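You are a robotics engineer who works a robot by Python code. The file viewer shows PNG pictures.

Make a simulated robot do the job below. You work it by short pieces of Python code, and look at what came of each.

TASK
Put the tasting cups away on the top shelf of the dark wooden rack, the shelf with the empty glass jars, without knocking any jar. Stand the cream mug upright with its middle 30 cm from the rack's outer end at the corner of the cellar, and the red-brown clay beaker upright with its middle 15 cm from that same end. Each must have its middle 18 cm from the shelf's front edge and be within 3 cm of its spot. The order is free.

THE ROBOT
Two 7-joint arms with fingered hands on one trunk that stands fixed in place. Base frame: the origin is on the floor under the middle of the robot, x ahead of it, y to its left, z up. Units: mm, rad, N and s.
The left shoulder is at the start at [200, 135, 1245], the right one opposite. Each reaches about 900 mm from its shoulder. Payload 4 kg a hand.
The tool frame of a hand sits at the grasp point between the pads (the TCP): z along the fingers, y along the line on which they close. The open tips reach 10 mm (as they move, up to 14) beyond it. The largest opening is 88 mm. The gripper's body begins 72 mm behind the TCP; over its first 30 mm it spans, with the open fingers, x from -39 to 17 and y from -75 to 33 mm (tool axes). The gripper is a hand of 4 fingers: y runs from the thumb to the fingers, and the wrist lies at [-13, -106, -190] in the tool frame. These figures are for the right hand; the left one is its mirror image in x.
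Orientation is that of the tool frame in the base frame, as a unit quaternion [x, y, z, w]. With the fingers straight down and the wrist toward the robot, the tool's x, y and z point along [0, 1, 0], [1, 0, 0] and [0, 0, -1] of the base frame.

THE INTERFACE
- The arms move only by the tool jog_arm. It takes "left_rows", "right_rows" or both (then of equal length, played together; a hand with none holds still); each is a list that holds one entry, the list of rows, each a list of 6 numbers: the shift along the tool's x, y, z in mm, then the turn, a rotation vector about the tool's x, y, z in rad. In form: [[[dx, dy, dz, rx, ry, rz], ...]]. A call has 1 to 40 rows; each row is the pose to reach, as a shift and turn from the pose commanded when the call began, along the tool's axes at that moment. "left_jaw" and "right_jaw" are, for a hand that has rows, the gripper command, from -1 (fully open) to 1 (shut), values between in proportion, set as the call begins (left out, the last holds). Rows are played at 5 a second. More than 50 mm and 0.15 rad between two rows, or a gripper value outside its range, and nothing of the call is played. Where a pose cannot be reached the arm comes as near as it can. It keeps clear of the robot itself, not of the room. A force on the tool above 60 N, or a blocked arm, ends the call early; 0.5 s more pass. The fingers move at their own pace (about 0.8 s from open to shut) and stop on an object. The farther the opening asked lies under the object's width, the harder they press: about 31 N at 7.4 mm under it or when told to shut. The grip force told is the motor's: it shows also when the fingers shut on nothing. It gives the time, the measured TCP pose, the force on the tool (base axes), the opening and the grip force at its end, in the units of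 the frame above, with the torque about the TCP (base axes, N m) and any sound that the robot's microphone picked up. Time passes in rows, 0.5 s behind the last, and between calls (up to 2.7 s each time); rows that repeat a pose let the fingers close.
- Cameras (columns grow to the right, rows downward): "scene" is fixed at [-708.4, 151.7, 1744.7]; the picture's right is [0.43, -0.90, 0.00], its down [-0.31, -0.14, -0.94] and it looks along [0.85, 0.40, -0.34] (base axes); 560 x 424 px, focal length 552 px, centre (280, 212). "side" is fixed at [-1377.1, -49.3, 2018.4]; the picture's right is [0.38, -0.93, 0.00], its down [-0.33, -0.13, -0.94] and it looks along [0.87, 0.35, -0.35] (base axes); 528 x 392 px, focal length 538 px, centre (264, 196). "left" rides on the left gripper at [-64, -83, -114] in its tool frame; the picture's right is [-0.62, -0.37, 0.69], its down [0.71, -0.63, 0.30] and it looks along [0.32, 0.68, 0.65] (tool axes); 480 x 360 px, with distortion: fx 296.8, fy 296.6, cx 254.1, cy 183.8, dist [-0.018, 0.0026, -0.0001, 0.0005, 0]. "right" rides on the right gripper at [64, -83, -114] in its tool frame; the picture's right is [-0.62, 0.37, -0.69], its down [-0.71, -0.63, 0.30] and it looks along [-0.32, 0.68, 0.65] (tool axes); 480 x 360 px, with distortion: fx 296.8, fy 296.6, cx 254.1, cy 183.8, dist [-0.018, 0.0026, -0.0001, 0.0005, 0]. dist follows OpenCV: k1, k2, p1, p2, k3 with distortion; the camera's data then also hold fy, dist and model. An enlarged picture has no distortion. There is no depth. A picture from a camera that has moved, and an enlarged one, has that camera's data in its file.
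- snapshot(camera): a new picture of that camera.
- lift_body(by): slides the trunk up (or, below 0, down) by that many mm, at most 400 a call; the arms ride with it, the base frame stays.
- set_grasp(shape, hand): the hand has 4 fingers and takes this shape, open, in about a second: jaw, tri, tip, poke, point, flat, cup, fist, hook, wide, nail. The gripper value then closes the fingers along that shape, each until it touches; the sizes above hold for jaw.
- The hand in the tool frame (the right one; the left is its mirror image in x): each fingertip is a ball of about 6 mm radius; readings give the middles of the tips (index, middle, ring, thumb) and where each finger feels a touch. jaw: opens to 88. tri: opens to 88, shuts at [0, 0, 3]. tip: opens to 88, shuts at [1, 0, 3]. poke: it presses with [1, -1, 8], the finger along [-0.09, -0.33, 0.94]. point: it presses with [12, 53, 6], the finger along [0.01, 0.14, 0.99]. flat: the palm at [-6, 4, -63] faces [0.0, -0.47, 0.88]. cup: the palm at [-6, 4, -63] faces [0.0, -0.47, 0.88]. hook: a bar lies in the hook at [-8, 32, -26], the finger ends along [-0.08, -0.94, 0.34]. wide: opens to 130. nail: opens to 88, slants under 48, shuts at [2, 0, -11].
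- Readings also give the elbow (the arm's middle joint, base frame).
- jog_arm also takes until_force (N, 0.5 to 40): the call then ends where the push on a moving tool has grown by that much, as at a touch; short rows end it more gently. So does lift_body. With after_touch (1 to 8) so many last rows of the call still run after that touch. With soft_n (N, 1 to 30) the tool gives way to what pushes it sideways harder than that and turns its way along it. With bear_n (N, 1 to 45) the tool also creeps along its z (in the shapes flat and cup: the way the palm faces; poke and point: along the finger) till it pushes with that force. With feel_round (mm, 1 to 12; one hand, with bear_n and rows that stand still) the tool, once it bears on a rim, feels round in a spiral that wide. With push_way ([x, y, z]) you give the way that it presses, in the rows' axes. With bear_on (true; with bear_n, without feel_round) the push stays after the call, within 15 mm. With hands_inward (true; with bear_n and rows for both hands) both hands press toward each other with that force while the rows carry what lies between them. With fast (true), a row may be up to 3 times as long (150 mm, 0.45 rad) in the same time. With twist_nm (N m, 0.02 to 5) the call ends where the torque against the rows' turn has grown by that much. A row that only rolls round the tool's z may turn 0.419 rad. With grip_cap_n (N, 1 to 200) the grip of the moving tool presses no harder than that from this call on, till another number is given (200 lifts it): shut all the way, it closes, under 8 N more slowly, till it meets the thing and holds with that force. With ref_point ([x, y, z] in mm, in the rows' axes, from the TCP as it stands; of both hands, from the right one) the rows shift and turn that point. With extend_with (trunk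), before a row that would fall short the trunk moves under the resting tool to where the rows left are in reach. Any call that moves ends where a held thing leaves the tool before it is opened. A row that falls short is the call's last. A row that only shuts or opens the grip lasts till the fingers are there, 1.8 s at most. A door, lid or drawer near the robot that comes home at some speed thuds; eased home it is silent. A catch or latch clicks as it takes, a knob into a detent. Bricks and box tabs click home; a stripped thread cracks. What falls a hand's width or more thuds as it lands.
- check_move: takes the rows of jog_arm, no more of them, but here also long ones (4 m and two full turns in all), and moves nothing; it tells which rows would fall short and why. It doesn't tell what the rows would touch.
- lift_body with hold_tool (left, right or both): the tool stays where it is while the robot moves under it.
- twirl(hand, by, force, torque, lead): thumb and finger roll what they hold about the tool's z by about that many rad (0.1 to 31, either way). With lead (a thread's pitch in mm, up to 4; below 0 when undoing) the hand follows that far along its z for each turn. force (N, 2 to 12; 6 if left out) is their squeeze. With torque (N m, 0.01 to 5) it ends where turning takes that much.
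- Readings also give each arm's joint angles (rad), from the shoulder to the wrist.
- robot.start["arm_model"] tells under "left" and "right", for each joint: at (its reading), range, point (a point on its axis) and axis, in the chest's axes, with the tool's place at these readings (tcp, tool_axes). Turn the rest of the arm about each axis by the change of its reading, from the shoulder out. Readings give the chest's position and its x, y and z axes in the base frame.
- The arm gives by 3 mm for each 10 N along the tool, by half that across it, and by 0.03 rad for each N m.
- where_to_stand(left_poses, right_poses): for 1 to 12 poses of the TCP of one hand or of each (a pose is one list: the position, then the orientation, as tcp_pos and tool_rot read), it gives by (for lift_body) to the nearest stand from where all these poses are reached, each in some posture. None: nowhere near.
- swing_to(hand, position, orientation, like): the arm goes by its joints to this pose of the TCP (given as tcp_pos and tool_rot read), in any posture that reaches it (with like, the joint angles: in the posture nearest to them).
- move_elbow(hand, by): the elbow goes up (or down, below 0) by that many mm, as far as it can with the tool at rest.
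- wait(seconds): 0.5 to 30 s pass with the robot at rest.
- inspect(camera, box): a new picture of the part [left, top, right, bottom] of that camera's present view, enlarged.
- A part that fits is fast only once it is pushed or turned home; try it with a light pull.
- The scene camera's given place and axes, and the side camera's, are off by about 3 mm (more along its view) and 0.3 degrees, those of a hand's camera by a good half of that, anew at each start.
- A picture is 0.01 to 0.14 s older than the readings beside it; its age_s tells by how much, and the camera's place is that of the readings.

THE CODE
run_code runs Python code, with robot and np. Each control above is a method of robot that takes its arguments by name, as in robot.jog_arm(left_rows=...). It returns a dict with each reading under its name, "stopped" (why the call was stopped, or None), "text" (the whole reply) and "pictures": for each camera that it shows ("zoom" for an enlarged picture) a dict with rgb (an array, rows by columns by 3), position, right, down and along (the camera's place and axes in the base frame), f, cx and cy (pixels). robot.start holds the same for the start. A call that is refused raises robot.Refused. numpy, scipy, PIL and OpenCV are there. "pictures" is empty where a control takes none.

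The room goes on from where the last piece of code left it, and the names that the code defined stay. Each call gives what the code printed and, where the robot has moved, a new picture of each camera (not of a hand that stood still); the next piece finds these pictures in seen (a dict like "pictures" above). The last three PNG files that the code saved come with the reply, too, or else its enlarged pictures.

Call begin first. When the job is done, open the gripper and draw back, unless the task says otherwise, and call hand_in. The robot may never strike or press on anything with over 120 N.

Request:
begin()

```text
The code runs in /workdir/runs/start0.
t: 0.0
left_tcp_pos: [292.9, 411.9, 1543.8]
left_tool_rot: [0.707, 0.707, 0.0, 0.0]
left_wrist_force: [-0.1, -0.1, -0.3]
left_wrist_torque: [0.0, 0.0, -0.01]
left_gripper_width: 87.5
left_finger_force: 0.1
left_shape: jaw
left_fingertips: [[-4.5, 49.4, 2.2], [8.4, 49.8, 3.2], [22.5, 49.9, 0.4], [0.2, -50.2, 1.7]]
left_joint angles: [-0.187, -0.553, -0.955, 1.4, 0.003, 1.602, -0.801]
left_elbow: [36.4, 196.6, 1562.1]
right_tcp_pos: [461.5, 12.3, 1657.3]
right_tool_rot: [0.707, 0.707, -0.001, 0.0]
right_wrist_force: [0.1, -0.5, 1.7]
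right_wrist_torque: [0.0, 0.02, -0.01]
right_gripper_width: 87.6
right_finger_force: 0.0
right_shape: jaw
right_fingertips: [[5.4, 49.2, 1.4], [-8.5, 50.3, 3.0], [-23.5, 49.5, 0.3], [0.0, -49.2, 0.9]]
right_joint angles: [-0.302, -0.133, 0.302, 0.963, -0.318, 1.747, 0.464]
right_elbow: [182.4, -129.8, 1605.1]
trunk travel left (down, up): [-700.0, 70.0]
chest position: [199.7, -0.1, 1244.0]
chest axes: [[1.0, 0.0, -0.0007], [0.0, 1.0, -0.0003], [0.0007, 0.0003, 1.0]]
at 0 s; pictures: scene, right, left, side
```

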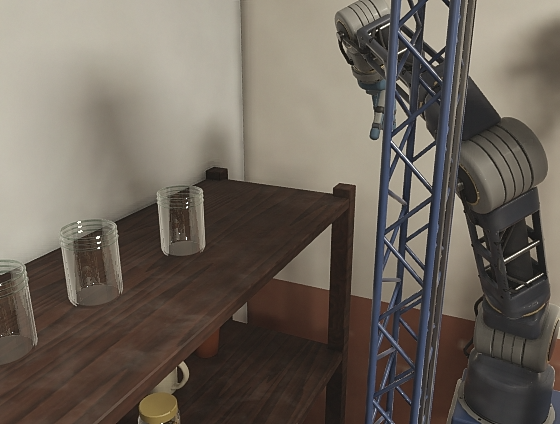

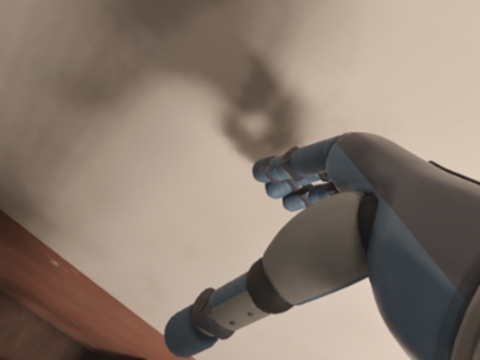

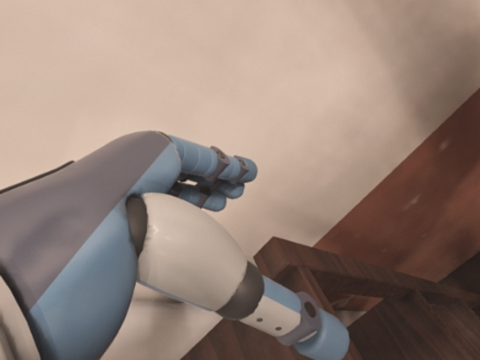

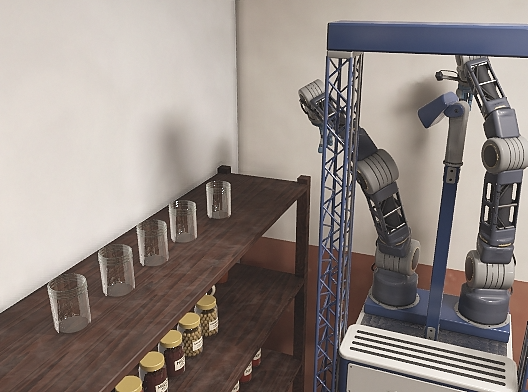

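```python
import json
from PIL import Image
print(robot.start.keys())
print(json.dumps(robot.start['arm_model'],default=lambda o:o.tolist()))
for k,v in robot.start['pictures'].items():
    print(k,{a:(b if a!='rgb' else b.shape) for a,b in v.items()})
r=robot.inspect(camera='scene',box=[100,280,300,424])
Image.fromarray(r['pictures']['zoom']['rgb']).save('a.png')
print({a:(b if a!='rgb' else b.shape) for a,b in r['pictures']['zoom'].items()})
r=robot.inspect(camera='scene',box=[140,130,400,330])
Image.fromarray(r['pictures']['zoom']['rgb']).save('b.png')
r=robot.inspect(camera='side',box=[100,150,400,392])
Image.fromarray(r['pictures']['zoom']['rgb']).save('c.png')
```

```text
dict_keys(['stopped', 'text', 't', 'left_tcp_pos', 'left_tool_rot', 'left_wrist_force', 'left_wrist_torque', 'left_gripper_width', 'left_finger_force', 'left_shape', 'left_fingertips', 'left_joint angles', 'left_elbow', 'right_tcp_pos', 'right_tool_rot', 'right_wrist_force', 'right_wrist_torque', 'right_gripper_width', 'right_finger_force', 'right_shape', 'right_fingertips', 'right_joint angles', 'right_elbow', 'trunk travel left (down, up)', 'chest position', 'chest axes', 'pictures', 'arm_model'])
{"left": {"at": [-0.18658, -0.55344, -0.95504, 1.39975, 0.00349, 1.60204, -0.80023], "range": [[-2.16421, 2.16421], [-1.46608, 2.05949], [-2.56563, 2.56563], [0.03491, 2.56563], [-2.86234, 2.86234], [-2.00713, 2.00713], [-3.00197, 3.00197]], "point": [[-0.8, 134.7, -149.5], [-0.9, 134.7, 0.5], [-56.8, 145.2, 92.4], [-163.8, 196.0, 318.2], [-131.7, 268.4, 392.8], [-15.1, 424.3, 489.4], [27.1, 424.3, 433.5]], "axis": [[-0.0007, -0.0003, 1.0], [0.1854, 0.9827, 0.0004], [0.5171, -0.0972, -0.8504], [-0.575, 0.6965, -0.4292], [-0.5368, -0.7171, -0.4445], [-0.5728, 0.6966, -0.432], [-0.6024, -0.0003, 0.7982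]], "slides": [false, false, false, false, false, false, false], "tcp": [91.0, 411.7, 299.6], "tool_axes": [[-0.0001, 1.0, 0.0003], [1.0, 0.0001, 0.0007], [0.0007, 0.0003, -1.0]]}, "right": {"at": [-0.30229, -0.13352, 0.30124, 0.96395, -0.31852, 1.74707, 0.46496], "range": [[-2.16421, 2.16421], [-1.46608, 2.05949], [-2.56563, 2.56563], [0.03491, 2.56563], [-2.86234, 2.86234], [-2.00713, 2.00713], [-3.00197, 3.00197]], "point": [[-0.8, -135.3, -149.6], [-0.9, -135.3, 0.4], [-14.7, -139.7, 107.5], [-16.8, -128.8, 362.3], [23.2, -96.8, 458.2], [152.8, -0.9, 603.9], [195.0, -0.9, 548.0]], "axis": [[0.0007, 0.0003, -1.0], [-0.2977, 0.9547, 0.0], [-0.1278, -0.0399, 0.991], [-0.565, 0.8242, -0.0397], [0.5967, 0.4413, 0.6702], [-0.3582, 0.8939, -0.2697], [0.6023, 0.0005, -0.7982]], "slides": [false, false, false, false, false, false, false], "tcp": [258.9, 11.8, 414.2], "tool_axes": [[-0.0002, 1.0, 0.0004], [1.0, 0.0002, 0.0007], [0.0007, 0.0004, -1.0]]}}
scene {'position': array([-708.4,  151.7, 1744.7]), 'right': array([ 0.4281, -0.9037,  0.    ]), 'down': array([-0.3054, -0.1447, -0.9412]), 'along': array([ 0.8506,  0.4029, -0.338 ]), 'f': 552.4, 'cx': 280.0, 'cy': 212.0, 'age_s': 0.037, 'rgb': (424, 560, 3)}
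right {'position': array([ 378.6,   76.1, 1772.4]), 'right': array([ 0.3692, -0.6192,  0.693 ]), 'down': array([-0.6287, -0.7156, -0.3045]), 'along': array([ 0.6844, -0.3233, -0.6536]), 'f': 296.8, 'cx': 254.1, 'cy': 183.8, 'fy': 296.6, 'dist': array([-0.018 ,  0.0026, -0.0001,  0.0005,  0.    ]), 'model': 'radial', 'age_s': 0.048, 'rgb': (360, 480, 3)}
left {'position': array([ 210.8,  348.5, 1658.1]), 'right': array([-0.3694, -0.6199, -0.6923]), 'down': array([-0.6303,  0.7145, -0.3034]), 'along': array([ 0.6828,  0.3243, -0.6546]), 'f': 296.8, 'cx': 254.1, 'cy': 183.8, 'fy': 296.6, 'dist': array([-0.018 ,  0.0026, -0.0001,  0.0005,  0.    ]), 'model': 'radial', 'age_s': 0.034, 'rgb': (360, 480, 3)}
side {'position': array([-1377.1,   -49.3,  2018.4]), 'right': array([ 0.3776, -0.926 ,  0.    ]), 'down': array([-0.3278, -0.1337, -0.9353]), 'along': array([ 0.866 ,  0.3532, -0.354 ]), 'f': 538.5, 'cx': 264.0, 'cy': 196.0, 'age_s': 0.025, 'rgb': (392, 528, 3)}
{'position': array([-708.4,  151.7, 1744.7]), 'right': array([ 0.4281, -0.9037,  0.    ]), 'down': array([-0.3054, -0.1447, -0.9412]), 'along': array([ 0.8506,  0.4029, -0.338 ]), 'f': 1546.9, 'cx': 504.0, 'cy': -169.6, 'age_s': 0.037, 'rgb': (424, 560, 3)}
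at 0 s; pictures: a.png, b.png, c.png
```

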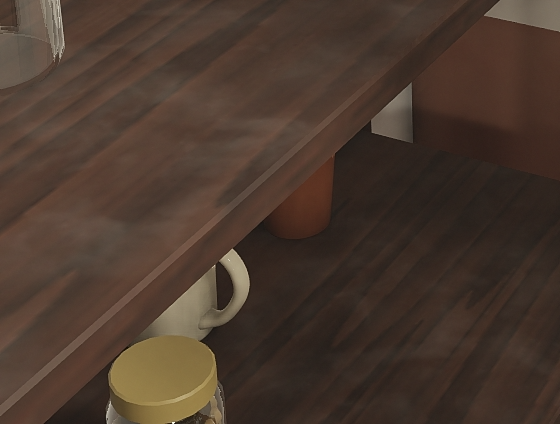

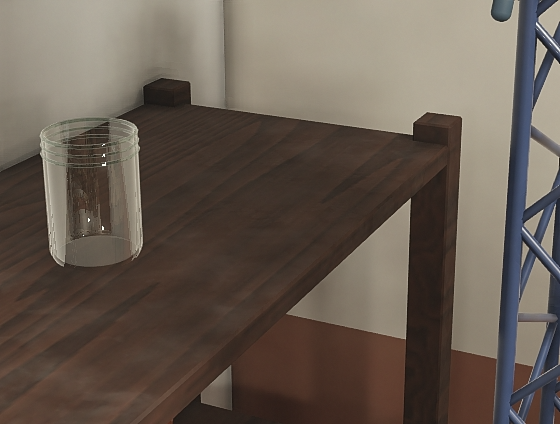

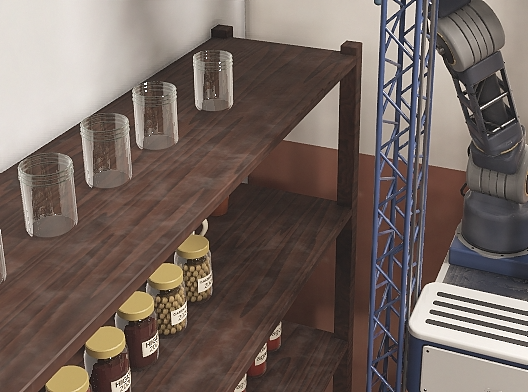

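```python
import cv2
from scipy.spatial.transform import Rotation as Rot
np.set_printoptions(precision=2,suppress=True,linewidth=150)
def ray(p,u,v):
    if 'dist' in p:
        K=np.array([[p['f'],0,p['cx']],[0,p.get('fy',p['f']),p['cy']],[0,0,1]])
        x,y=cv2.undistortPoints(np.array([[[u,v]]],float),K,np.array(p['dist'],float))[0,0]
    else:
        x,y=(u-p['cx'])/p['f'],(v-p['cy'])/p['f']
    d=np.array(p['along'])+x*np.array(p['right'])+y*np.array(p['down'])
    return np.array(p['position'],float),d/np.linalg.norm(d)
def proj(p,P):
    P=np.array(P,float)-p['position']
    z=P@p['along'];x=P@p['right']/z;y=P@p['down']/z
    if 'dist' in p:
        k1,k2,p1,p2,k3=p['dist'];r2=x*x+y*y;s=1+k1*r2+k2*r2*r2+k3*r2**3
        x,y=x*s+2*p1*x*y+p2*(r2+2*x*x),y*s+p1*(r2+2*y*y)+2*p2*x*y
    return np.array([p['cx']+p['f']*x,p['cy']+p.get('fy',p['f'])*y]).T
def tri(*rays):
    A=np.zeros((3,3));b=np.zeros(3)
    for o,d in rays:
        M=np.eye(3)-np.outer(d,d);A+=M;b+=M@o
    P=np.linalg.solve(A,b)
    return P,[round(float(np.linalg.norm(np.cross(P-o,d))),1) for o,d in rays]
def onplane(p,u,v,ax,val):
    o,d=ray(p,u,v);return o+d*(val-o[ax])/d[ax]
def zoom(cam,box,name=None,gain=1):
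    p=robot.inspect(camera=cam,box=box)['pictures']['zoom']
    if name:
        im=p['rgb']
        if gain!=1: im=(255*(im/255.)**(1/gain)).astype(np.uint8)
        Image.fromarray(im).save(name)
    return p
z1=zoom('scene',[190,150,370,260],'a.png',1.5)
z2=zoom('side',[205,150,325,230],'b.png',1.5)
z3=zoom('left',[220,220,480,360],'c.png',1.5)
for z in (z1,z2,z3):print(z['rgb'].shape,z['f'],z['cx'],z['cy'])
```

```text
(424, 560, 3) 1718.7 280.0 233.8
(392, 528, 3) 2369.4 259.6 222.4
(358, 480, 3) 540.9 62.5 4.1
at 0 s; pictures: a.png, b.png, c.png
```

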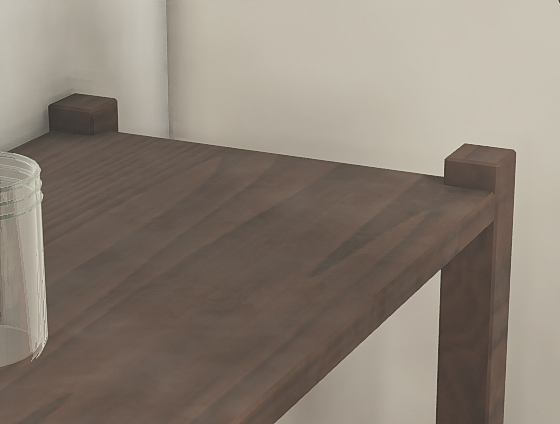

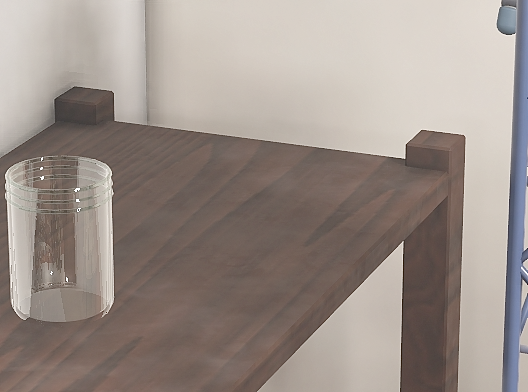

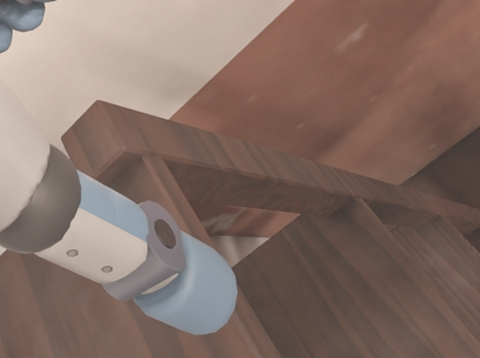

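```python
print(tri(ray(z1,497,165),ray(z2,450,149),ray(z3,124,150)))
print(tri(ray(z1,516,150),ray(z2,465,136),ray(z3,97,99)))
print(tri(ray(z1,464,144),ray(z2,421,130),ray(z3,61,138)))
print(tri(ray(z1,444,158),ray(z2,406,144)))
print('shelf corner',tri(ray(z1,494,194),ray(z2,447,172),ray(z3,142,153)))
print('back post',tri(ray(z1,92,112),ray(z2,96,104)),tri(ray(z1,117,99),ray(z2,113,92)))
S0=robot.start['pictures']
for k in ['scene','side']:
    Image.fromarray(cv2.resize(S0[k]['rgb'],None,fx=2,fy=2,interpolation=cv2.INTER_CUBIC)).save(k+'.png')
```

```text
(array([ 363.59,  494.55, 1393.72]), [1.5, 0.7, 1.1])
(array([ 404.67,  494.56, 1392.54]), [1.4, 0.3, 1.1])
(array([ 403.28,  532.64, 1392.92]), [1.2, 0.7, 0.8])
(array([ 324.07,  519.35, 1407.15]), [1.1, 1.1])
shelf corner (array([ 365.69,  496.54, 1372.39]), [1.5, 1.0, 1.6])
back post (array([ 336.19,  799.13, 1402.49]), [1.1, 1.1]) (array([ 379.92,  803.92, 1400.37]), [0.4, 0.4])
at 0 s; pictures: scene.png, side.png
```

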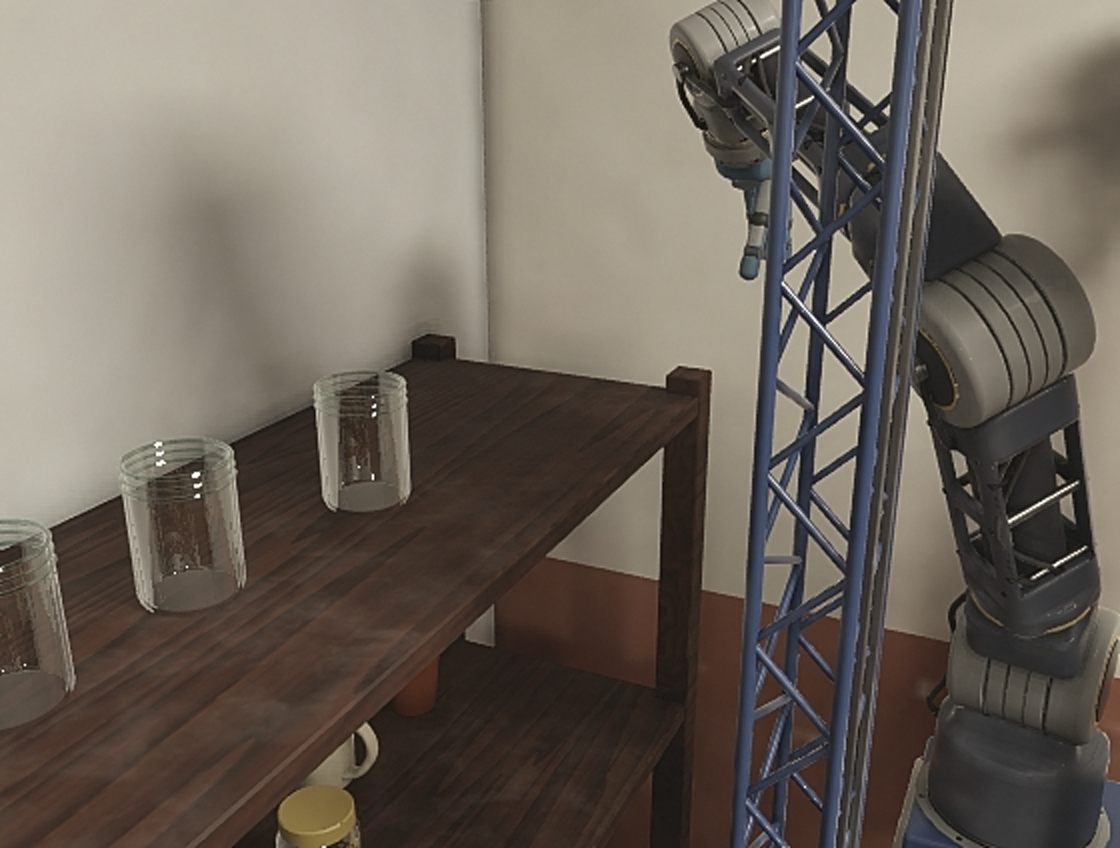

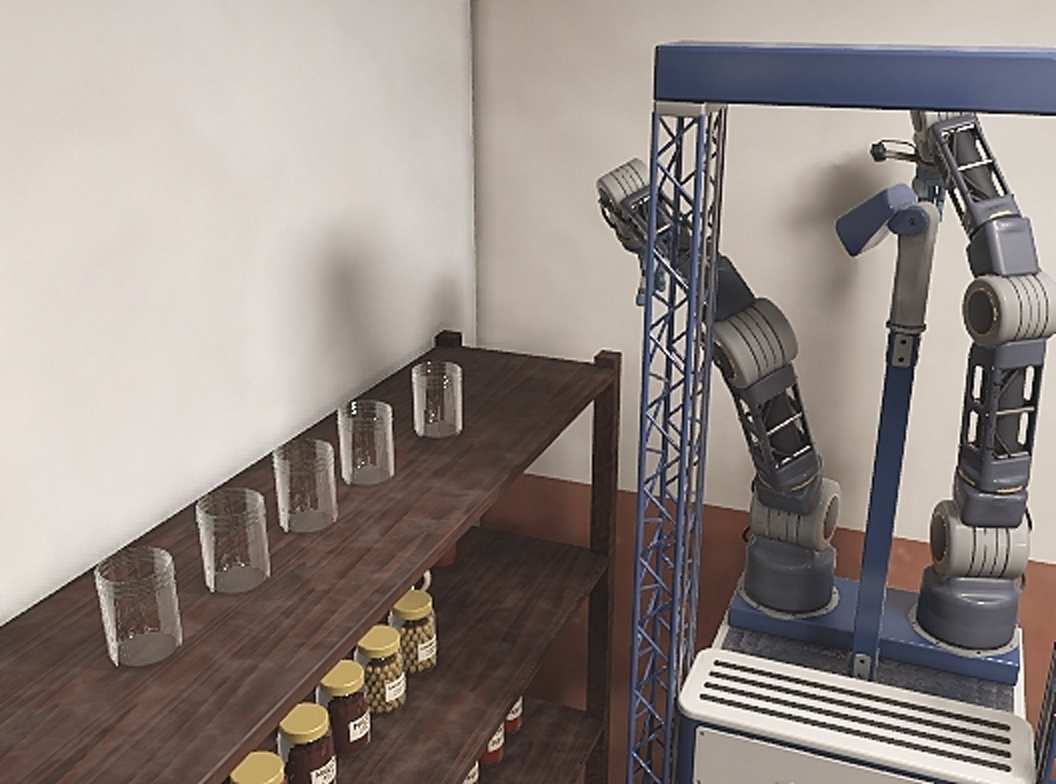

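```python
z4=zoom('scene',[290,310,380,400],'a.png',1.8)
z5=zoom('side',[260,250,330,320],'b.png',1.8)
z6=zoom('scene',[135,320,235,424],'c.png',1.8)
```

```text
at 0 s; pictures: a.png, b.png, c.png
```

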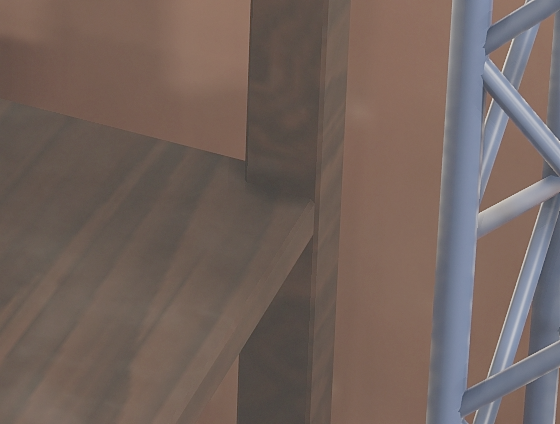

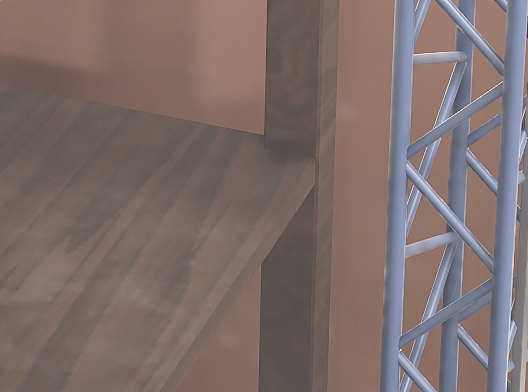

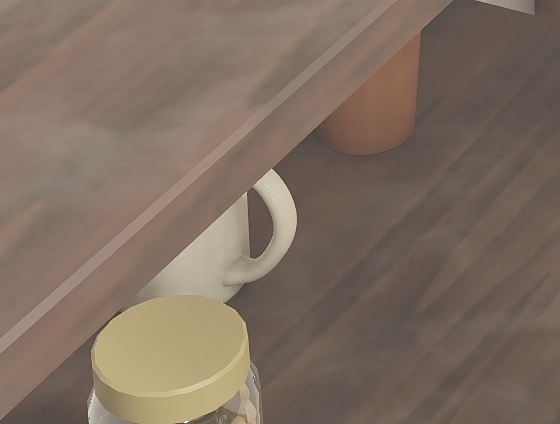

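```python
print(tri(ray(z4,314,202),ray(z5,315,160),ray(z3,358,198)))
print(onplane(z4,314,202,0,364.5),onplane(z4,314,232,0,364.5))
print(onplane(z1,494,194,0,364.5),onplane(z1,494,220,0,364.5))
zs=onplane(z4,314,202,0,364.5)[2]
print('beaker',onplane(z6,367,131,2,zs),onplane(z6,415,131,2,zs),onplane(z6,320,131,2,zs),onplane(z6,367,155,2,zs))
print('mug',onplane(z6,245,280,2,zs),onplane(z6,185,278,2,zs))
sc=S0['scene'];sd=S0['side']
for uv in [(183,247),(95,295),(8,350)]:print('jar',onplane(sc,*uv,2,1372))
for uv in [(219,214),(184,236),(155,258),(119,289),(73,324)]:print('jar',onplane(sd,*uv,2,1372))
print('lid',tri(ray(sc,158,404),ray(sd,206,299)))
# front edge direction
print(onplane(z6,0,350,2,1372),onplane(z6,390,8,2,1372))
```

```text
(array([358.42, 492.36, 994.49]), [2.6, 1.1, 3.3])
[364.5  497.03 989.27] [364.5  496.32 971.77]
[ 364.5   497.64 1372.29] [ 364.5   496.81 1353.54]
beaker [229.52 789.18 989.27] [241.47 763.95 989.27] [217.82 813.88 989.27] [209.3  776.3  989.27]
mug [ 86.83 773.62 989.27] [ 74.69 803.08 989.27]
jar [   0.27  669.48 1372.  ]
jar [-194.27  683.29 1372.  ]
jar [-341.96  679.56 1372.  ]
jar [   4.56  665.64 1372.  ]
jar [-178.01  684.66 1372.  ]
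jar [-324.48  686.08 1372.  ]
jar [-489.73  677.25 1372.  ]
jar [-643.4   679.59 1372.  ]
lid (array([-110.18,  660.32, 1132.79]), [0.5, 0.5])
[-364.51  497.42 1372.  ] [-185.46  496.04 1372.  ]
at 0 s; pictures: none, as the robot has not moved
```

```python
def xyline(p,uv1):
    o,d=ray(p,*uv1);return o[:2],d[:2]
o1,d1=xyline(z1,(168,100));o2,d2=xyline(z2,(146,90))
t=np.linalg.solve(np.array([d1,-d2]).T,o2-o1);print('wall corner',o1+t[0]*d1)
L=S0['left'];Rr=S0['right']
# dado line
for xw in [500,550,600,650,700,750]:
    print(xw,onplane(sc,300,285,0,xw),onplane(sd,290,241,0,xw),onplane(L,400,168,0,xw),onplane(Rr,80,273,0,xw))
AM=robot.start['arm_model']
def fk(q,hand='left',chest=None):
    m=AM[hand];R=np.eye(3);t=np.zeros(3);pts=[];axs=[]
    for i in range(7):
        p=np.array(m['point'][i]);a=np.array(m['axis'][i]);a=a/np.linalg.norm(a)
        pts.append(R@p+t);axs.append(R@a)
        Ri=Rot.from_rotvec(a*(q[i]-m['at'][i])).as_matrix()
        t=R@(p-Ri@p)+t;R=R@Ri
    tcp=R@np.array(m['tcp'])+t;Rt=R@np.array(m['tool_axes']).T
    c=np.array([199.7,-0.1,1244.0]) if chest is None else np.array(chest)
    return tcp+c,Rt,np.array(pts)+c,np.array(axs)
print(fk(robot.start['left_joint angles']))
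print(fk(np.zeros(7)))
```

```text
wall corner [516.16 836.04]
500 [ 500.    665.44 1068.05] [ 500.    602.04 1071.66] [ 500.    337.84 1127.67] [ 500.     -0.61 1262.73]
550 [ 550.    686.7  1040.05] [ 550.    619.39 1046.44] [ 550.    336.   1035.96] [ 550.    -32.21 1052.82]
600 [ 600.    707.96 1012.05] [ 600.    636.74 1021.22] [600.   334.15 944.25] [600.  -63.8 842.9]
650 [650.   729.22 984.05] [650.   654.09 996.  ] [650.   332.31 852.54] [650.   -95.39 632.99]
700 [700.   750.47 956.06] [700.   671.44 970.79] [700.   330.47 760.84] [ 700.   -126.99  423.08]
750 [750.   771.73 928.06] [750.   688.79 945.57] [750.   328.62 669.13] [ 750.   -158.58  213.16]
(array([ 290.91,  411.6 , 1543.47]), array([[ 0.,  1., -0.],
       [ 1., -0.,  0.],
       [ 0., -0., -1.]]), array([[ 198.9 ,  134.6 , 1094.5 ],
       [ 198.8 ,  134.6 , 1244.5 ],
       [ 142.94,  145.12, 1336.43],
       [  36.06,  195.94, 1562.28],
       [  68.25,  268.33, 1636.85],
       [ 185.  ,  424.16, 1733.38],
       [ 227.14,  424.16, 1677.44]]), array([[-0.  , -0.  ,  1.  ],
       [ 0.19,  0.98,  0.  ],
       [ 0.52, -0.1 , -0.85],
       [-0.57,  0.7 , -0.43],
       [-0.54, -0.72, -0.44],
       [-0.57,  0.7 , -0.43],
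       [-0.6 , -0.  ,  0.8 ]]))
(array([ 227.79,  121.65, 2139.93]), array([[ 0. , -0.8,  0.6],
       [ 1. , -0. , -0. ],
       [ 0. ,  0.6,  0.8]]), array([[ 198.9 ,  134.6 , 1094.5 ],
       [ 198.79,  134.6 , 1244.5 ],
       [ 198.7 ,  134.56, 1352.58],
       [ 235.51,  134.47, 1604.89],
       [ 198.43,  134.39, 1707.18],
       [ 198.26,  134.4 , 1924.51],
       [ 198.23,  134.35, 1994.55]]), array([[-0., -0.,  1.],
       [-0.,  1.,  0.],
       [ 0.,  0., -1.],
       [ 0.,  1.,  0.],
       [ 0.,  0., -1.],
       [ 0.,  1.,  0.],
       [ 0.,  0., -1.]]))
at 0 s; pictures: none, as the robot has not moved
```

```python
def planx(p1,uv1,p2,uv2):
    o1,d1=xyline(p1,uv1);o2,d2=xyline(p2,uv2)
    t=np.linalg.solve(np.array([d1,-d2]).T,o2-o1);return o1+t[0]*d1
print('truss left tube',planx(sc,(370,420),sd,(317,370)),'right tube',planx(sc,(419,420),sd,(340,370)))
print(onplane(sd,450,178,1,0),onplane(sd,435,108,1,0),onplane(sd,328,50,1,320))
r=robot.check_move(left_rows=[[[0,-50,0,0,0,0]]]);print(r)
print(robot.where_to_stand(left_poses=[[230,790,1050,*Rot.from_matrix(np.array([[0,0,-1],[-1,0,0],[0,1,0]]).T).as_quat()]]))
zoom('side',[290,10,528,392],'a.png')
```

```text
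truss left tube [ -3.35 327.82] right tube [-12.08 251.62]
[ -64.11    0.   1597.76] [-744.42    0.   1895.97] [ -55.65  320.   1885.67]
{'stopped': None, 'text': 'every row is in reach\nleft fingertips at the last pose, as now bent (base frame): [[291.0, 407.0, 1542.0], [292.0, 421.0, 1541.0], [292.0, 435.0, 1544.0], [192.0, 412.0, 1543.0]]', 'every row is in reach': '', 'left fingertips at the last pose, as now bent (base frame)': [[291.0, 407.0, 1542.0], [292.0, 421.0, 1541.0], [292.0, 435.0, 1544.0], [192.0, 412.0, 1543.0]], 'pictures': {}}
{'stopped': None, 'text': 'by: 0.0', 'by': 0.0, 'pictures': {}}
at 0 s; pictures: scene, side, a.png
```

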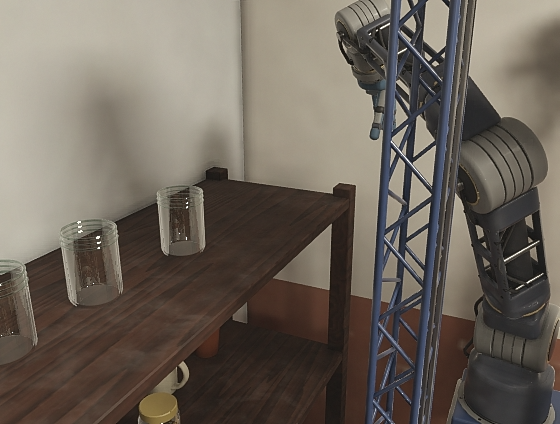

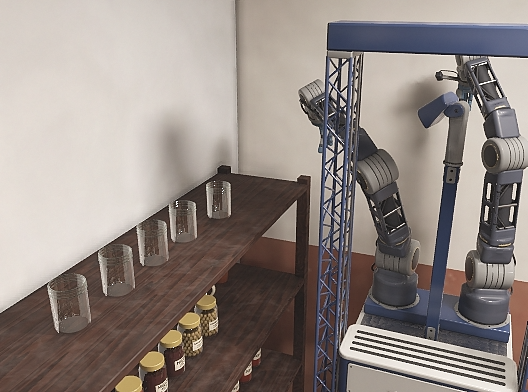

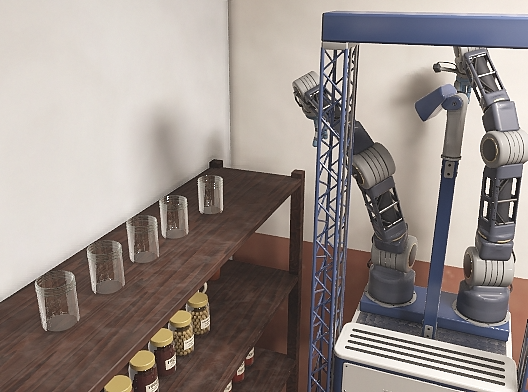

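```python
from scipy.optimize import least_squares
RNG=np.array(AM['left']['range'])
def ori(yaw,pitch,fam='A',roll=0):
    # yaw: heading of tool z from +Y toward -X (deg); pitch: down (deg)
    a,p=np.radians([yaw,pitch])
    h=np.array([-np.sin(a),np.cos(a),0]);l=np.array([-np.cos(a),-np.sin(a),0])
    z=h*np.cos(p)+np.array([0,0,-np.sin(p)])
    y=l if fam=='A' else -l
    R=np.array([np.cross(y,z),y,z]).T
    return R@Rot.from_rotvec([np.radians(roll),0,0]).as_matrix()
def ik(P,R,q0,cz,w=0.02,elb=None):
    ch=[199.7,-0.1,cz]
    def f(q):
        t,Rt,pts,_=fk(q,'left',ch)
        e=[(t-P)/100,Rot.from_matrix(Rt@R.T).as_rotvec()*2,w*(q-q0)]
        if elb is not None:e.append((pts[3]-elb)/5000)
        return np.concatenate(e)
    s=least_squares(f,np.clip(q0,RNG[:,0]+.051,RNG[:,1]-.051),bounds=(RNG[:,0]+.05,RNG[:,1]-.05))
    t,Rt,pts,_=fk(s.x,'left',ch)
    return s.x,np.linalg.norm(t-P)+200*Rot.from_matrix(Rt@R.T).magnitude()
BOX={'top':([-1000,496,1350],[404,850,1372]),'s2':([-1000,496,968],[404,850,990]),'post':([364,494,0],[404,534,1393]),
 'wallx':([550,-2000,0],[900,2000,3000]),'wally':([-2000,850,0],[900,1000,3000]),'truss':([-40,240,0],[45,340,1950]),
 'jarT':([-45,625,1372],[42,712,1490]),'jar2':([-900,615,990],[-65,705,1135]),'mast':([-110,-40,0],[0,40,1750])}
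def dbox(P,b):
    return np.linalg.norm(np.maximum(0,np.maximum(np.array(b[0])-P,P-np.array(b[1]))),axis=-1)
def spheres(q,cz):
    t,R,p,ax=fk(q,'left',[199.7,-0.1,cz]);S=[]
    for s in np.linspace(0.2,1,5):S.append(('upper',p[1]+(p[3]-p[1])*s,55))
    for s in (-30,30):S.append(('elbow',p[3]+ax[3]*s,60))
    for s in np.linspace(0,1,5):S.append(('fore',p[4]+(p[5]-p[4])*s,50))
    for s in (-20,20):S.append(('wrist',p[5]+ax[5]*s,48))
    for v,r in [((13,-64,-134),42),((10,-30,-90),40),((10,10,-60),32),((-64,-83,-114),28),((-40,-95,-150),28),((0,-40,-35),18),((9,45,-25),22),((9,50,0),20),((0,-50,0),10)]:
        S.append(('hand',t+R@np.array(v),r))
    return S
def clear(q,cz,n=3):
    S=spheres(q,cz);P=np.array([s[1] for s in S]);r=np.array([s[2] for s in S]);out=[]
    for k,b in BOX.items():
        d=dbox(P,b)-r;i=d.argmin();out.append((round(float(d[i])),k,S[i][0]))
    return sorted(out)[:n]
q0=np.array(robot.start['left_joint angles'])
print(clear(q0,1244))
rng=np.random.default_rng(0)
def sols(P,R,cz,n=25):
    out=[]
    for i in range(n):
        q,e=ik(np.array(P,float),R,rng.uniform(RNG[:,0],RNG[:,1])*0.8,cz,w=0.001)
        if e<1:out.append((clear(q,cz)[0][0],q))
    out.sort(key=lambda a:-a[0]);return out
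for fam in 'AB':
  for P,cz in [((75,790,1055),850),((230,790,1055),850),((200,420,1080),850)]:
    print(fam,P,cz)
    for c,q in sols(P,ori(0,35,fam),cz,16)[:5]:print('  ',q,fk(q,'left',[199.7,0,cz])[2][3],clear(q,cz))
```

```text
[(-37, 'truss', 'elbow'), (85, 'mast', 'elbow'), (149, 'post', 'hand')]
A (75, 790, 1055) 850
   [ 1.56  0.39 -0.07  1.34 -1.    0.72  2.43] [ 198.24  306.39 1169.46] [(38, 's2', 'hand'), (45, 'wally', 'hand'), (63, 'truss', 'elbow')]
   [-1.95 -0.45  2.52  1.34  2.5  -0.59 -0.91] [ 246.37  312.38 1162.56] [(38, 's2', 'hand'), (45, 'wally', 'hand'), (90, 'jar2', 'hand')]
   [ 0.87  0.7  -1.32  1.34  0.31  0.53  1.59] [ 324.81  341.45 1119.91] [(38, 's2', 'hand'), (39, 'post', 'fore'), (45, 'wally', 'hand')]
   [ 0.97  0.57 -1.04  1.34 -0.17  0.52  1.92] [ 290.41  324.84 1144.89] [(38, 's2', 'hand'), (45, 'wally', 'hand'), (69, 'post', 'fore')]
   [ 0.84  0.87 -1.57  1.34 -2.37 -0.63 -1.85] [ 353.55  364.95 1083.4 ] [(10, 'post', 'fore'), (38, 's2', 'hand'), (45, 'wally', 'hand')]
A (230, 790, 1055) 850
   [-1.35 -0.55 -2.32  1.25 -1.49  1.29  2.68] [ 179.27  346.43 1143.76] [(24, 'post', 'fore'), (38, 's2', 'hand'), (45, 'wally', 'hand')]
   [ 1.67  0.5   0.59  1.25  1.77 -1.2  -0.47] [ 199.79  335.77 1151.79] [(19, 'post', 'fore'), (38, 's2', 'hand'), (45, 'wally', 'hand')]
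   [-1.15 -1.   -1.44  1.25  0.96 -1.8  -0.59] [ 109.42  423.79 1049.61] [(6, 's2', 'elbow'), (31, 'truss', 'upper'), (43, 'post', 'wrist')]
   [ 0.82  0.55 -0.8   1.25 -0.6   0.81  2.37] [ 321.97  305.95 1144.97] [(-22, 'post', 'fore'), (38, 's2', 'hand'), (45, 'wally', 'hand')]
   [-1.21 -1.19 -1.17  1.25 -2.52  1.96  2.38] [113.94 454.98 996.87] [(-33, 's2', 'elbow'), (45, 'post', 'wrist'), (45, 'truss', 'upper')]
A (200, 420, 1080) 850
   [ 2.11 -0.8   0.52  2.23 -0.42  0.79  2.09] [ 336.7   -58.36 1124.28] [(96, 's2', 'hand'), (101, 'truss', 'hand'), (126, 'post', 'hand')]
   [ 2.11 -0.8   0.52  2.23 -0.42  0.79  2.09] [ 336.7   -58.36 1124.28] [(96, 's2', 'hand'), (101, 'truss', 'hand'), (126, 'post', 'hand')]
   [ 1.4  -0.6   0.28  2.23 -0.93  1.14  2.61] [ 178.62  -38.02 1168.31] [(91, 'mast', 'elbow'), (96, 's2', 'hand'), (101, 'truss', 'hand')]
   [ 1.27 -0.58  0.21  2.23  2.16 -1.21 -0.48] [ 156.31  -27.47 1171.65] [(70, 'mast', 'elbow'), (96, 's2', 'hand'), (101, 'truss', 'hand')]
   [ 1.03 -0.56  0.09  2.23  2.09 -1.33 -0.4 ] [ 119.42   -4.86 1175.25] [(35, 'mast', 'elbow'), (96, 's2', 'hand'), (101, 'truss', 'hand')]
B (75, 790, 1055) 850
   [ 1.78  0.65 -0.46  0.91 -1.8  -1.37  0.58] [ 131.58  369.93 1117.62] [(-15, 'jar2', 'wrist'), (4, 'truss', 'elbow'), (35, 'wally', 'hand')]
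   [-1.43 -0.67  2.52  0.91 -1.69 -1.43  0.57] [ 142.1   377.47 1113.29] [(-15, 'jar2', 'wrist'), (18, 'truss', 'elbow'), (35, 'wally', 'hand')]
   [ 1.9   0.62 -0.2   0.91  1.17  1.29 -2.54] [ 113.74  359.27 1121.68] [(-17, 'truss', 'elbow'), (-15, 'jar2', 'wrist'), (35, 'wally', 'hand')]
   [ 2.01  0.62  0.03  0.91 -2.12 -1.23  0.64] [  97.54  351.37 1122.54] [(-35, 'truss', 'elbow'), (-15, 'jar2', 'wrist'), (35, 'wally', 'hand')]
   [-0.93 -1.42 -0.48  0.91  1.49 -1.54  1.53] [  1.19 425.25 938.46] [(-37, 's2', 'fore'), (-28, 'truss', 'upper'), (-15, 'jar2', 'fore')]
B (230, 790, 1055) 850
   [-1.83 -0.52  2.46  1.18  1.38  1.15 -2.55] [ 227.7   338.28 1148.71] [(35, 'wally', 'hand'), (50, 's2', 'hand'), (96, 'truss', 'elbow')]
   [ 1.12  0.66 -1.12  1.18  1.65  1.34 -2.56] [ 269.58  358.94 1126.03] [(35, 'wally', 'hand'), (50, 's2', 'hand'), (82, 'post', 'elbow')]
   [-2.01 -0.65  2.04  1.18 -1.5  -1.33  0.58] [ 268.03  357.9  1127.26] [(35, 'wally', 'hand'), (50, 's2', 'hand'), (84, 'post', 'elbow')]
   [ 1.09  0.7  -1.22  1.18 -1.42 -1.39  0.59] [ 279.17  365.61 1117.77] [(35, 'wally', 'hand'), (50, 's2', 'hand'), (72, 'post', 'elbow')]
   [ 1.51  0.47 -0.34  1.18  1.2   1.04 -2.51] [ 198.6   329.34 1155.99] [(35, 'wally', 'hand'), (50, 's2', 'hand'), (65, 'truss', 'elbow')]
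B (200, 420, 1080) 850
   [ 1.42 -0.62 -0.39  2.15 -2.37 -1.    0.73] [ 157.89  -41.63 1164.32] [(-10, 'truss', 'wrist'), (69, 'mast', 'elbow'), (100, 's2', 'hand')]
   [ 1.32 -0.64 -0.43  2.15 -2.43 -0.95  0.8 ] [ 136.4   -44.62 1159.04] [(-10, 'truss', 'wrist'), (48, 'mast', 'elbow'), (100, 's2', 'hand')]
   [ 1.05 -0.73 -0.51  2.15  0.47  0.83 -2.12] [  74.37  -43.86 1140.12] [(-14, 'mast', 'elbow'), (-13, 'truss', 'wrist'), (100, 's2', 'hand')]
   [ 0.11 -1.18 -0.48  2.15 -0.78  1.   -0.9 ] [-121.33  114.89 1018.91] [(-41, 'truss', 'fore'), (-11, 'mast', 'elbow'), (100, 's2', 'hand')]
   [-0.04 -1.25 -0.42  2.15 -0.92  1.14 -0.76] [-131.35  163.42  996.81] [(-48, 'truss', 'fore'), (38, 'mast', 'elbow'), (100, 's2', 'hand')]
at 0 s; pictures: none, as the robot has not moved
```

```python
from scipy.spatial.transform import Slerp
ST=dict(robot.start)
def upd(r):
    global ST
    for k,v in r.items():
        if k!='pictures':ST[k]=v
    return r
def pose(h='left'):
    return np.array(ST[h+'_tcp_pos'],float),Rot.from_quat(ST[h+'_tool_rot']).as_matrix()
def mkrows(wps,h='left',step=25,astep=0.08):
    P0,R0=pose(h);Pa,Ra=P0,R0;rows=[]
    for P,R in wps:
        P=np.array(P,float);R=Ra if R is None else R
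        rv=Rot.from_matrix(Ra.T@R).as_rotvec()
        n=int(max(1,np.ceil(np.linalg.norm(P-Pa)/step),np.ceil(np.linalg.norm(rv)/astep)))
        for i in range(1,n+1):
            Pi=Pa+(P-Pa)*i/n;Ri=Ra@Rot.from_rotvec(rv*i/n).as_matrix()
            rows.append([*map(float,R0.T@(Pi-P0)),*map(float,Rot.from_matrix(R0.T@Ri).as_rotvec())])
        Pa,Ra=P,R
    return rows
def rep(h='left'):
    P,R=pose(h)
    print('stopped',ST['stopped'],'t',ST['t'],h,'P',P,'z',R[:,2],'y',R[:,1],'F',ST[h+'_wrist_force'],'T',ST[h+'_wrist_torque'],'w',ST[h+'_gripper_width'],'g',ST[h+'_finger_force'])
    print('  q',ST[h+'_joint angles'],'elbow',ST[h+'_elbow'],'chest',ST['chest position'])
    if h=='left':print('  clear',clear(np.array(ST['left_joint angles']),ST['chest position'][2],4))
def go(wps,h='left',step=25,astep=0.08,jaw=None,hold=0,**kw):
    rows=mkrows(wps,h,step,astep);rows+= [rows[-1]]*hold
    a={h+'_rows':[rows]}
    if jaw is not None:a[h+'_jaw']=jaw
    r=upd(robot.jog_arm(**a,**kw));rep(h);return r
def chk(wps,h='left'):
    print(robot.check_move(**{h+'_rows':[mkrows(wps,h,45,0.14)]})['text'])
chk([((380,-330,1640),None)],'right')
r=go([((380,-330,1640),None)],'right')
print(r['text'])
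```

```text
every row is in reach
right fingertips at the last pose, as now bent (base frame): [[428.0, -325.0, 1639.0], [429.0, -339.0, 1638.0], [429.0, -353.0, 1641.0], [329.0, -330.0, 1640.0]]
stopped None t 4.1 right P [ 377.7 -327.7 1641.5] z [-0.  0. -1.] y [ 1.  0. -0.] F [0.0, -0.5, 0.7] T [0.01, 0.01, 0.02] w 87.6 g 0.1
  q [-0.45, -0.396, -0.819, 1.054, -0.04, 1.759, -0.438] elbow [108.7, -206.0, 1588.9] chest [199.5, -0.3, 1244.0]
t: 4.1
left_tcp_pos: [293.1, 411.6, 1544.7]
left_tool_rot: [0.707, 0.707, -0.001, -0.001]
left_wrist_force: [-0.1, -0.1, -0.2]
left_wrist_torque: [-0.02, -0.02, 0.01]
left_gripper_width: 87.5
left_finger_force: 0.1
left_shape: jaw
left_fingertips: [[-4.5, 49.4, 2.2], [8.4, 49.8, 3.2], [22.5, 49.9, 0.4], [0.2, -50.2, 1.7]]
left_joint angles: [-0.188, -0.552, -0.956, 1.398, 0.003, 1.604, -0.799]
left_elbow: [41.7, 196.8, 1563.4]
right_tcp_pos: [377.7, -327.7, 1641.5]
right_tool_rot: [0.707, 0.707, -0.001, -0.001]
right_wrist_force: [0.0, -0.5, 0.7]
right_wrist_torque: [0.01, 0.01, 0.02]
right_gripper_width: 87.6
right_finger_force: 0.1
right_shape: jaw
right_fingertips: [[5.4, 49.2, 1.4], [-8.5, 50.3, 3.0], [-23.5, 49.5, 0.3], [0.0, -49.2, 0.9]]
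right_joint angles: [-0.45, -0.396, -0.819, 1.054, -0.04, 1.759, -0.438]
right_elbow: [108.7, -206.0, 1588.9]
right joints allow a turn about the tool's z of: [1.745, -0.524]
trunk travel left (down, up): [-700.0, 70.0]
chest position: [199.5, -0.3, 1244.0]
chest axes: [[1.0, 0.0, -0.0006], [0.0, 1.0, 0.0], [0.0006, 0.0, 1.0]]
at 4 s; pictures: scene, right, side
```

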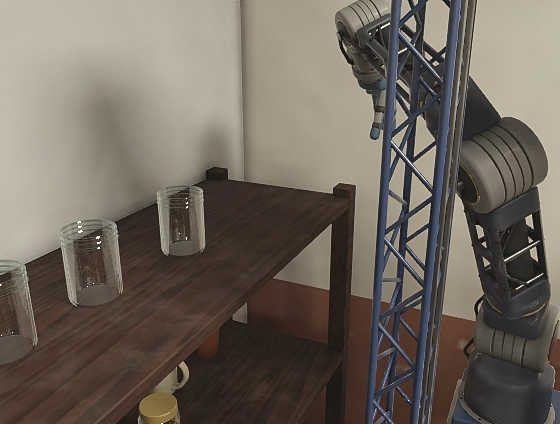

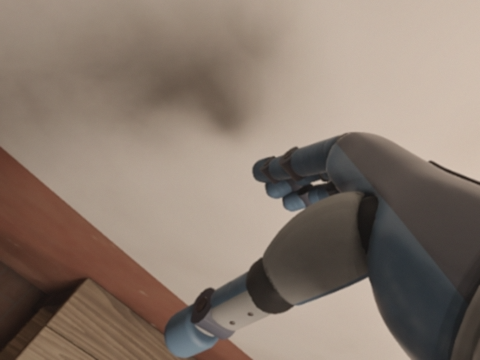

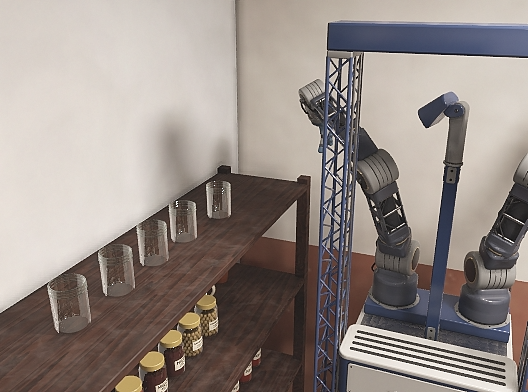

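```python
Ra=seen['right']
for xw in (450,500,540):print(onplane(Ra,87,279,0,xw))
P,R=pose('right')
R2=Rot.from_euler('z',-35,degrees=True).as_matrix()@R
chk([((330,-400,1640),R2)],'right')
r=go([((330,-400,1640),R2)],'right',hold=2)
```

```text
[ 450.  -382.6 1095.8]
[ 500.   -420.56  883.39]
[ 540.   -450.92  713.47]
every row is in reach
right fingertips at the last pose, as now bent (base frame): [[374.0, -426.0, 1637.0], [367.0, -438.0, 1636.0], [359.0, -450.0, 1639.0], [290.0, -374.0, 1638.0]]
stopped None t 6.6 right P [ 331.  -403.4 1639.4] z [ 0.  0. -1.] y [ 0.82 -0.57  0.  ] F [0.3, -0.3, 0.7] T [0.01, 0.0, 0.02] w 87.6 g 0.1
  q [-0.175, -0.349, -0.84, 1.056, -0.192, 1.663, -0.192] elbow [105.6, -180.8, 1590.6] chest [199.5, -0.3, 1244.0]
at 7 s; pictures: scene, right, side
```

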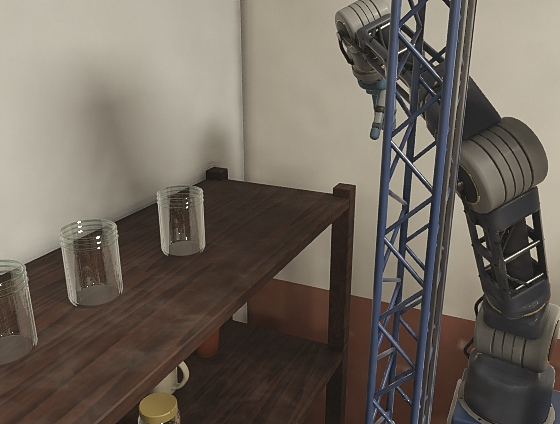

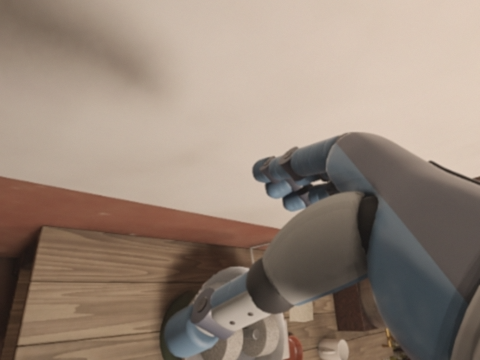

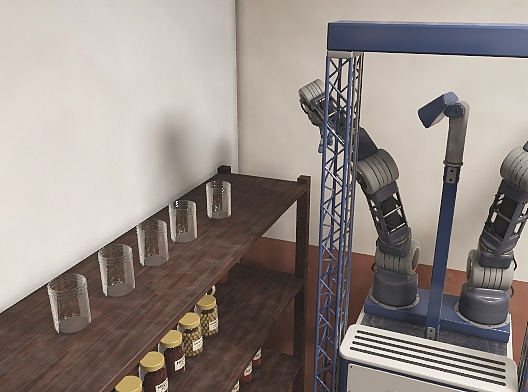

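```python
Rb=seen['right']
print(tri(ray(Ra,87,279),ray(Rb,44,226)))
zt=tri(ray(Ra,87,279),ray(Rb,44,226))[0][2]
for uv in [(20,355),(170,340),(230,270),(290,350),(335,350)]:print(onplane(Rb,*uv,2,zt))
zoom('right',[140,220,420,360],'a.png')
```

```text
(array([ 587.81, -486.23,  515.87]), [1.3, 1.3])
[ 186.95 -492.93  515.87]
[  175.15 -1001.29   515.87]
[  467.39 -1332.59   515.87]
[   41.2  -1757.4    515.87]
[  -18.63 -2212.55   515.87]
at 7 s; pictures: a.png
```

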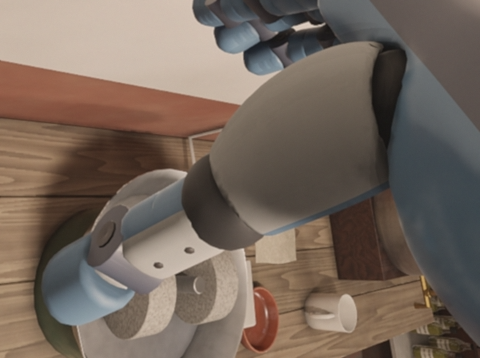

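```python
BOX['truss']=([-150,240,0],[-40,340,1950])
def sim(wps,q=None,cz=None,start=None,step=40,astep=0.15,pr=1):
    q=np.array(ST['left_joint angles']) if q is None else np.array(q);cz=ST['chest position'][2] if cz is None else cz
    Pa,Ra=pose() if start is None else start
    for P,R in wps:
        P=np.array(P,float);R=Ra if R is None else R
        rv=Rot.from_matrix(Ra.T@R).as_rotvec()
        n=int(max(1,np.ceil(np.linalg.norm(P-Pa)/step),np.ceil(np.linalg.norm(rv)/astep)))
        for i in range(1,n+1):
            Pi=Pa+(P-Pa)*i/n;Ri=Ra@Rot.from_rotvec(rv*i/n).as_matrix()
            q,e=ik(Pi,Ri,q,cz,w=0.01)
            if i%pr==0 or i==n:
                p=fk(q,'left',[199.7,0,cz])[2]
                print(Pi.round(),q,'e%.1f'%e,'elb',p[3].round(),'wr',p[5].round(),clear(q,cz,2))
        Pa,Ra=P,R
    return q
W=[((230,440,1560),ori(-90,75)),((200,420,1560),ori(0,40))]
print(ori(-180,90))
sim(W,pr=2)
chk(W)
```

```text
[[-0.  1.  0.]
 [ 1.  0. -0.]
 [-0.  0. -1.]]
[ 282.  417. 1547.] [-0.01 -0.54 -0.89  1.44 -0.    1.5  -0.62] e0.0 elb [  35.  165. 1566.] wr [ 169.  405. 1733.] [(18, 'truss', 'elbow'), (59, 'mast', 'elbow')]
[ 270.  422. 1550.] [ 0.16 -0.52 -0.8   1.49 -0.02  1.41 -0.42] e0.0 elb [  38.  135. 1569.] wr [ 157.  385. 1733.] [(38, 'mast', 'elbow'), (44, 'truss', 'elbow')]
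[ 259.  427. 1553.] [ 0.34 -0.51 -0.72  1.53 -0.06  1.34 -0.21] e0.0 elb [  48.  107. 1573.] wr [ 153.  366. 1733.] [(26, 'mast', 'elbow'), (73, 'truss', 'fore')]
[ 247.  432. 1556.] [ 0.51 -0.49 -0.63  1.56 -0.11  1.29  0.02] e0.0 elb [  64.   85. 1577.] wr [ 155.  349. 1735.] [(10, 'mast', 'elbow'), (94, 'truss', 'fore')]
[ 236.  437. 1559.] [ 0.66 -0.46 -0.54  1.57 -0.17  1.27  0.26] e0.0 elb [  83.   68. 1581.] wr [ 163.  338. 1738.] [(9, 'mast', 'elbow'), (112, 'truss', 'fore')]
[ 230.  440. 1560.] [ 0.73 -0.45 -0.49  1.57 -0.2   1.28  0.39] e0.0 elb [  94.   63. 1584.] wr [ 169.  334. 1740.] [(15, 'mast', 'elbow'), (122, 'truss', 'fore')]
[ 225.  437. 1560.] [ 0.9  -0.5  -0.34  1.68 -0.3   1.16  0.67] e0.0 elb [ 101.   30. 1577.] wr [ 180.  303. 1726.] [(13, 'mast', 'elbow'), (143, 'truss', 'fore')]
[ 220.  433. 1560.] [ 1.08 -0.54 -0.19  1.77 -0.39  1.08  0.97] e0.0 elb [ 119.    1. 1572.] wr [ 199.  279. 1712.] [(31, 'mast', 'elbow'), (168, 'truss', 'fore')]
[ 215.  430. 1560.] [ 1.27 -0.57 -0.04  1.84 -0.48  1.05  1.27] e0.0 elb [ 148.  -22. 1567.] wr [ 223.  262. 1699.] [(59, 'mast', 'elbow'), (173, 'top', 'hand')]
[ 210.  427. 1560.] [ 1.45 -0.59  0.11  1.88 -0.55  1.05  1.56] e0.0 elb [ 181.  -35. 1564.] wr [ 251.  255. 1687.] [(92, 'mast', 'elbow'), (175, 'top', 'hand')]
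[ 205.  423. 1560.] [ 1.62 -0.6   0.25  1.9  -0.6   1.1   1.85] e0.0 elb [ 216.  -38. 1563.] wr [ 279.  256. 1678.] [(127, 'mast', 'elbow'), (177, 'top', 'hand')]
[ 200.  420. 1560.] [ 1.78 -0.59  0.39  1.89 -0.63  1.19  2.11] e0.0 elb [ 248.  -31. 1563.] wr [ 306.  267. 1672.] [(159, 'mast', 'elbow'), (179, 'top', 'hand')]
left hand would fall short: row 24 (row 24: the arm would meet the robot's body; short by 3.0 mm and 5.096 rad; another posture of the arm reaches the last pose; with extend_with the robot looks for a place from which the rows are in reach)
left fingertips at the last pose, as now bent (base frame): [[150.0, 425.0, 1561.0], [149.0, 417.0, 1550.0], [149.0, 406.0, 1541.0], [249.0, 421.0, 1559.0]]
at 7 s; pictures: scene, side
```

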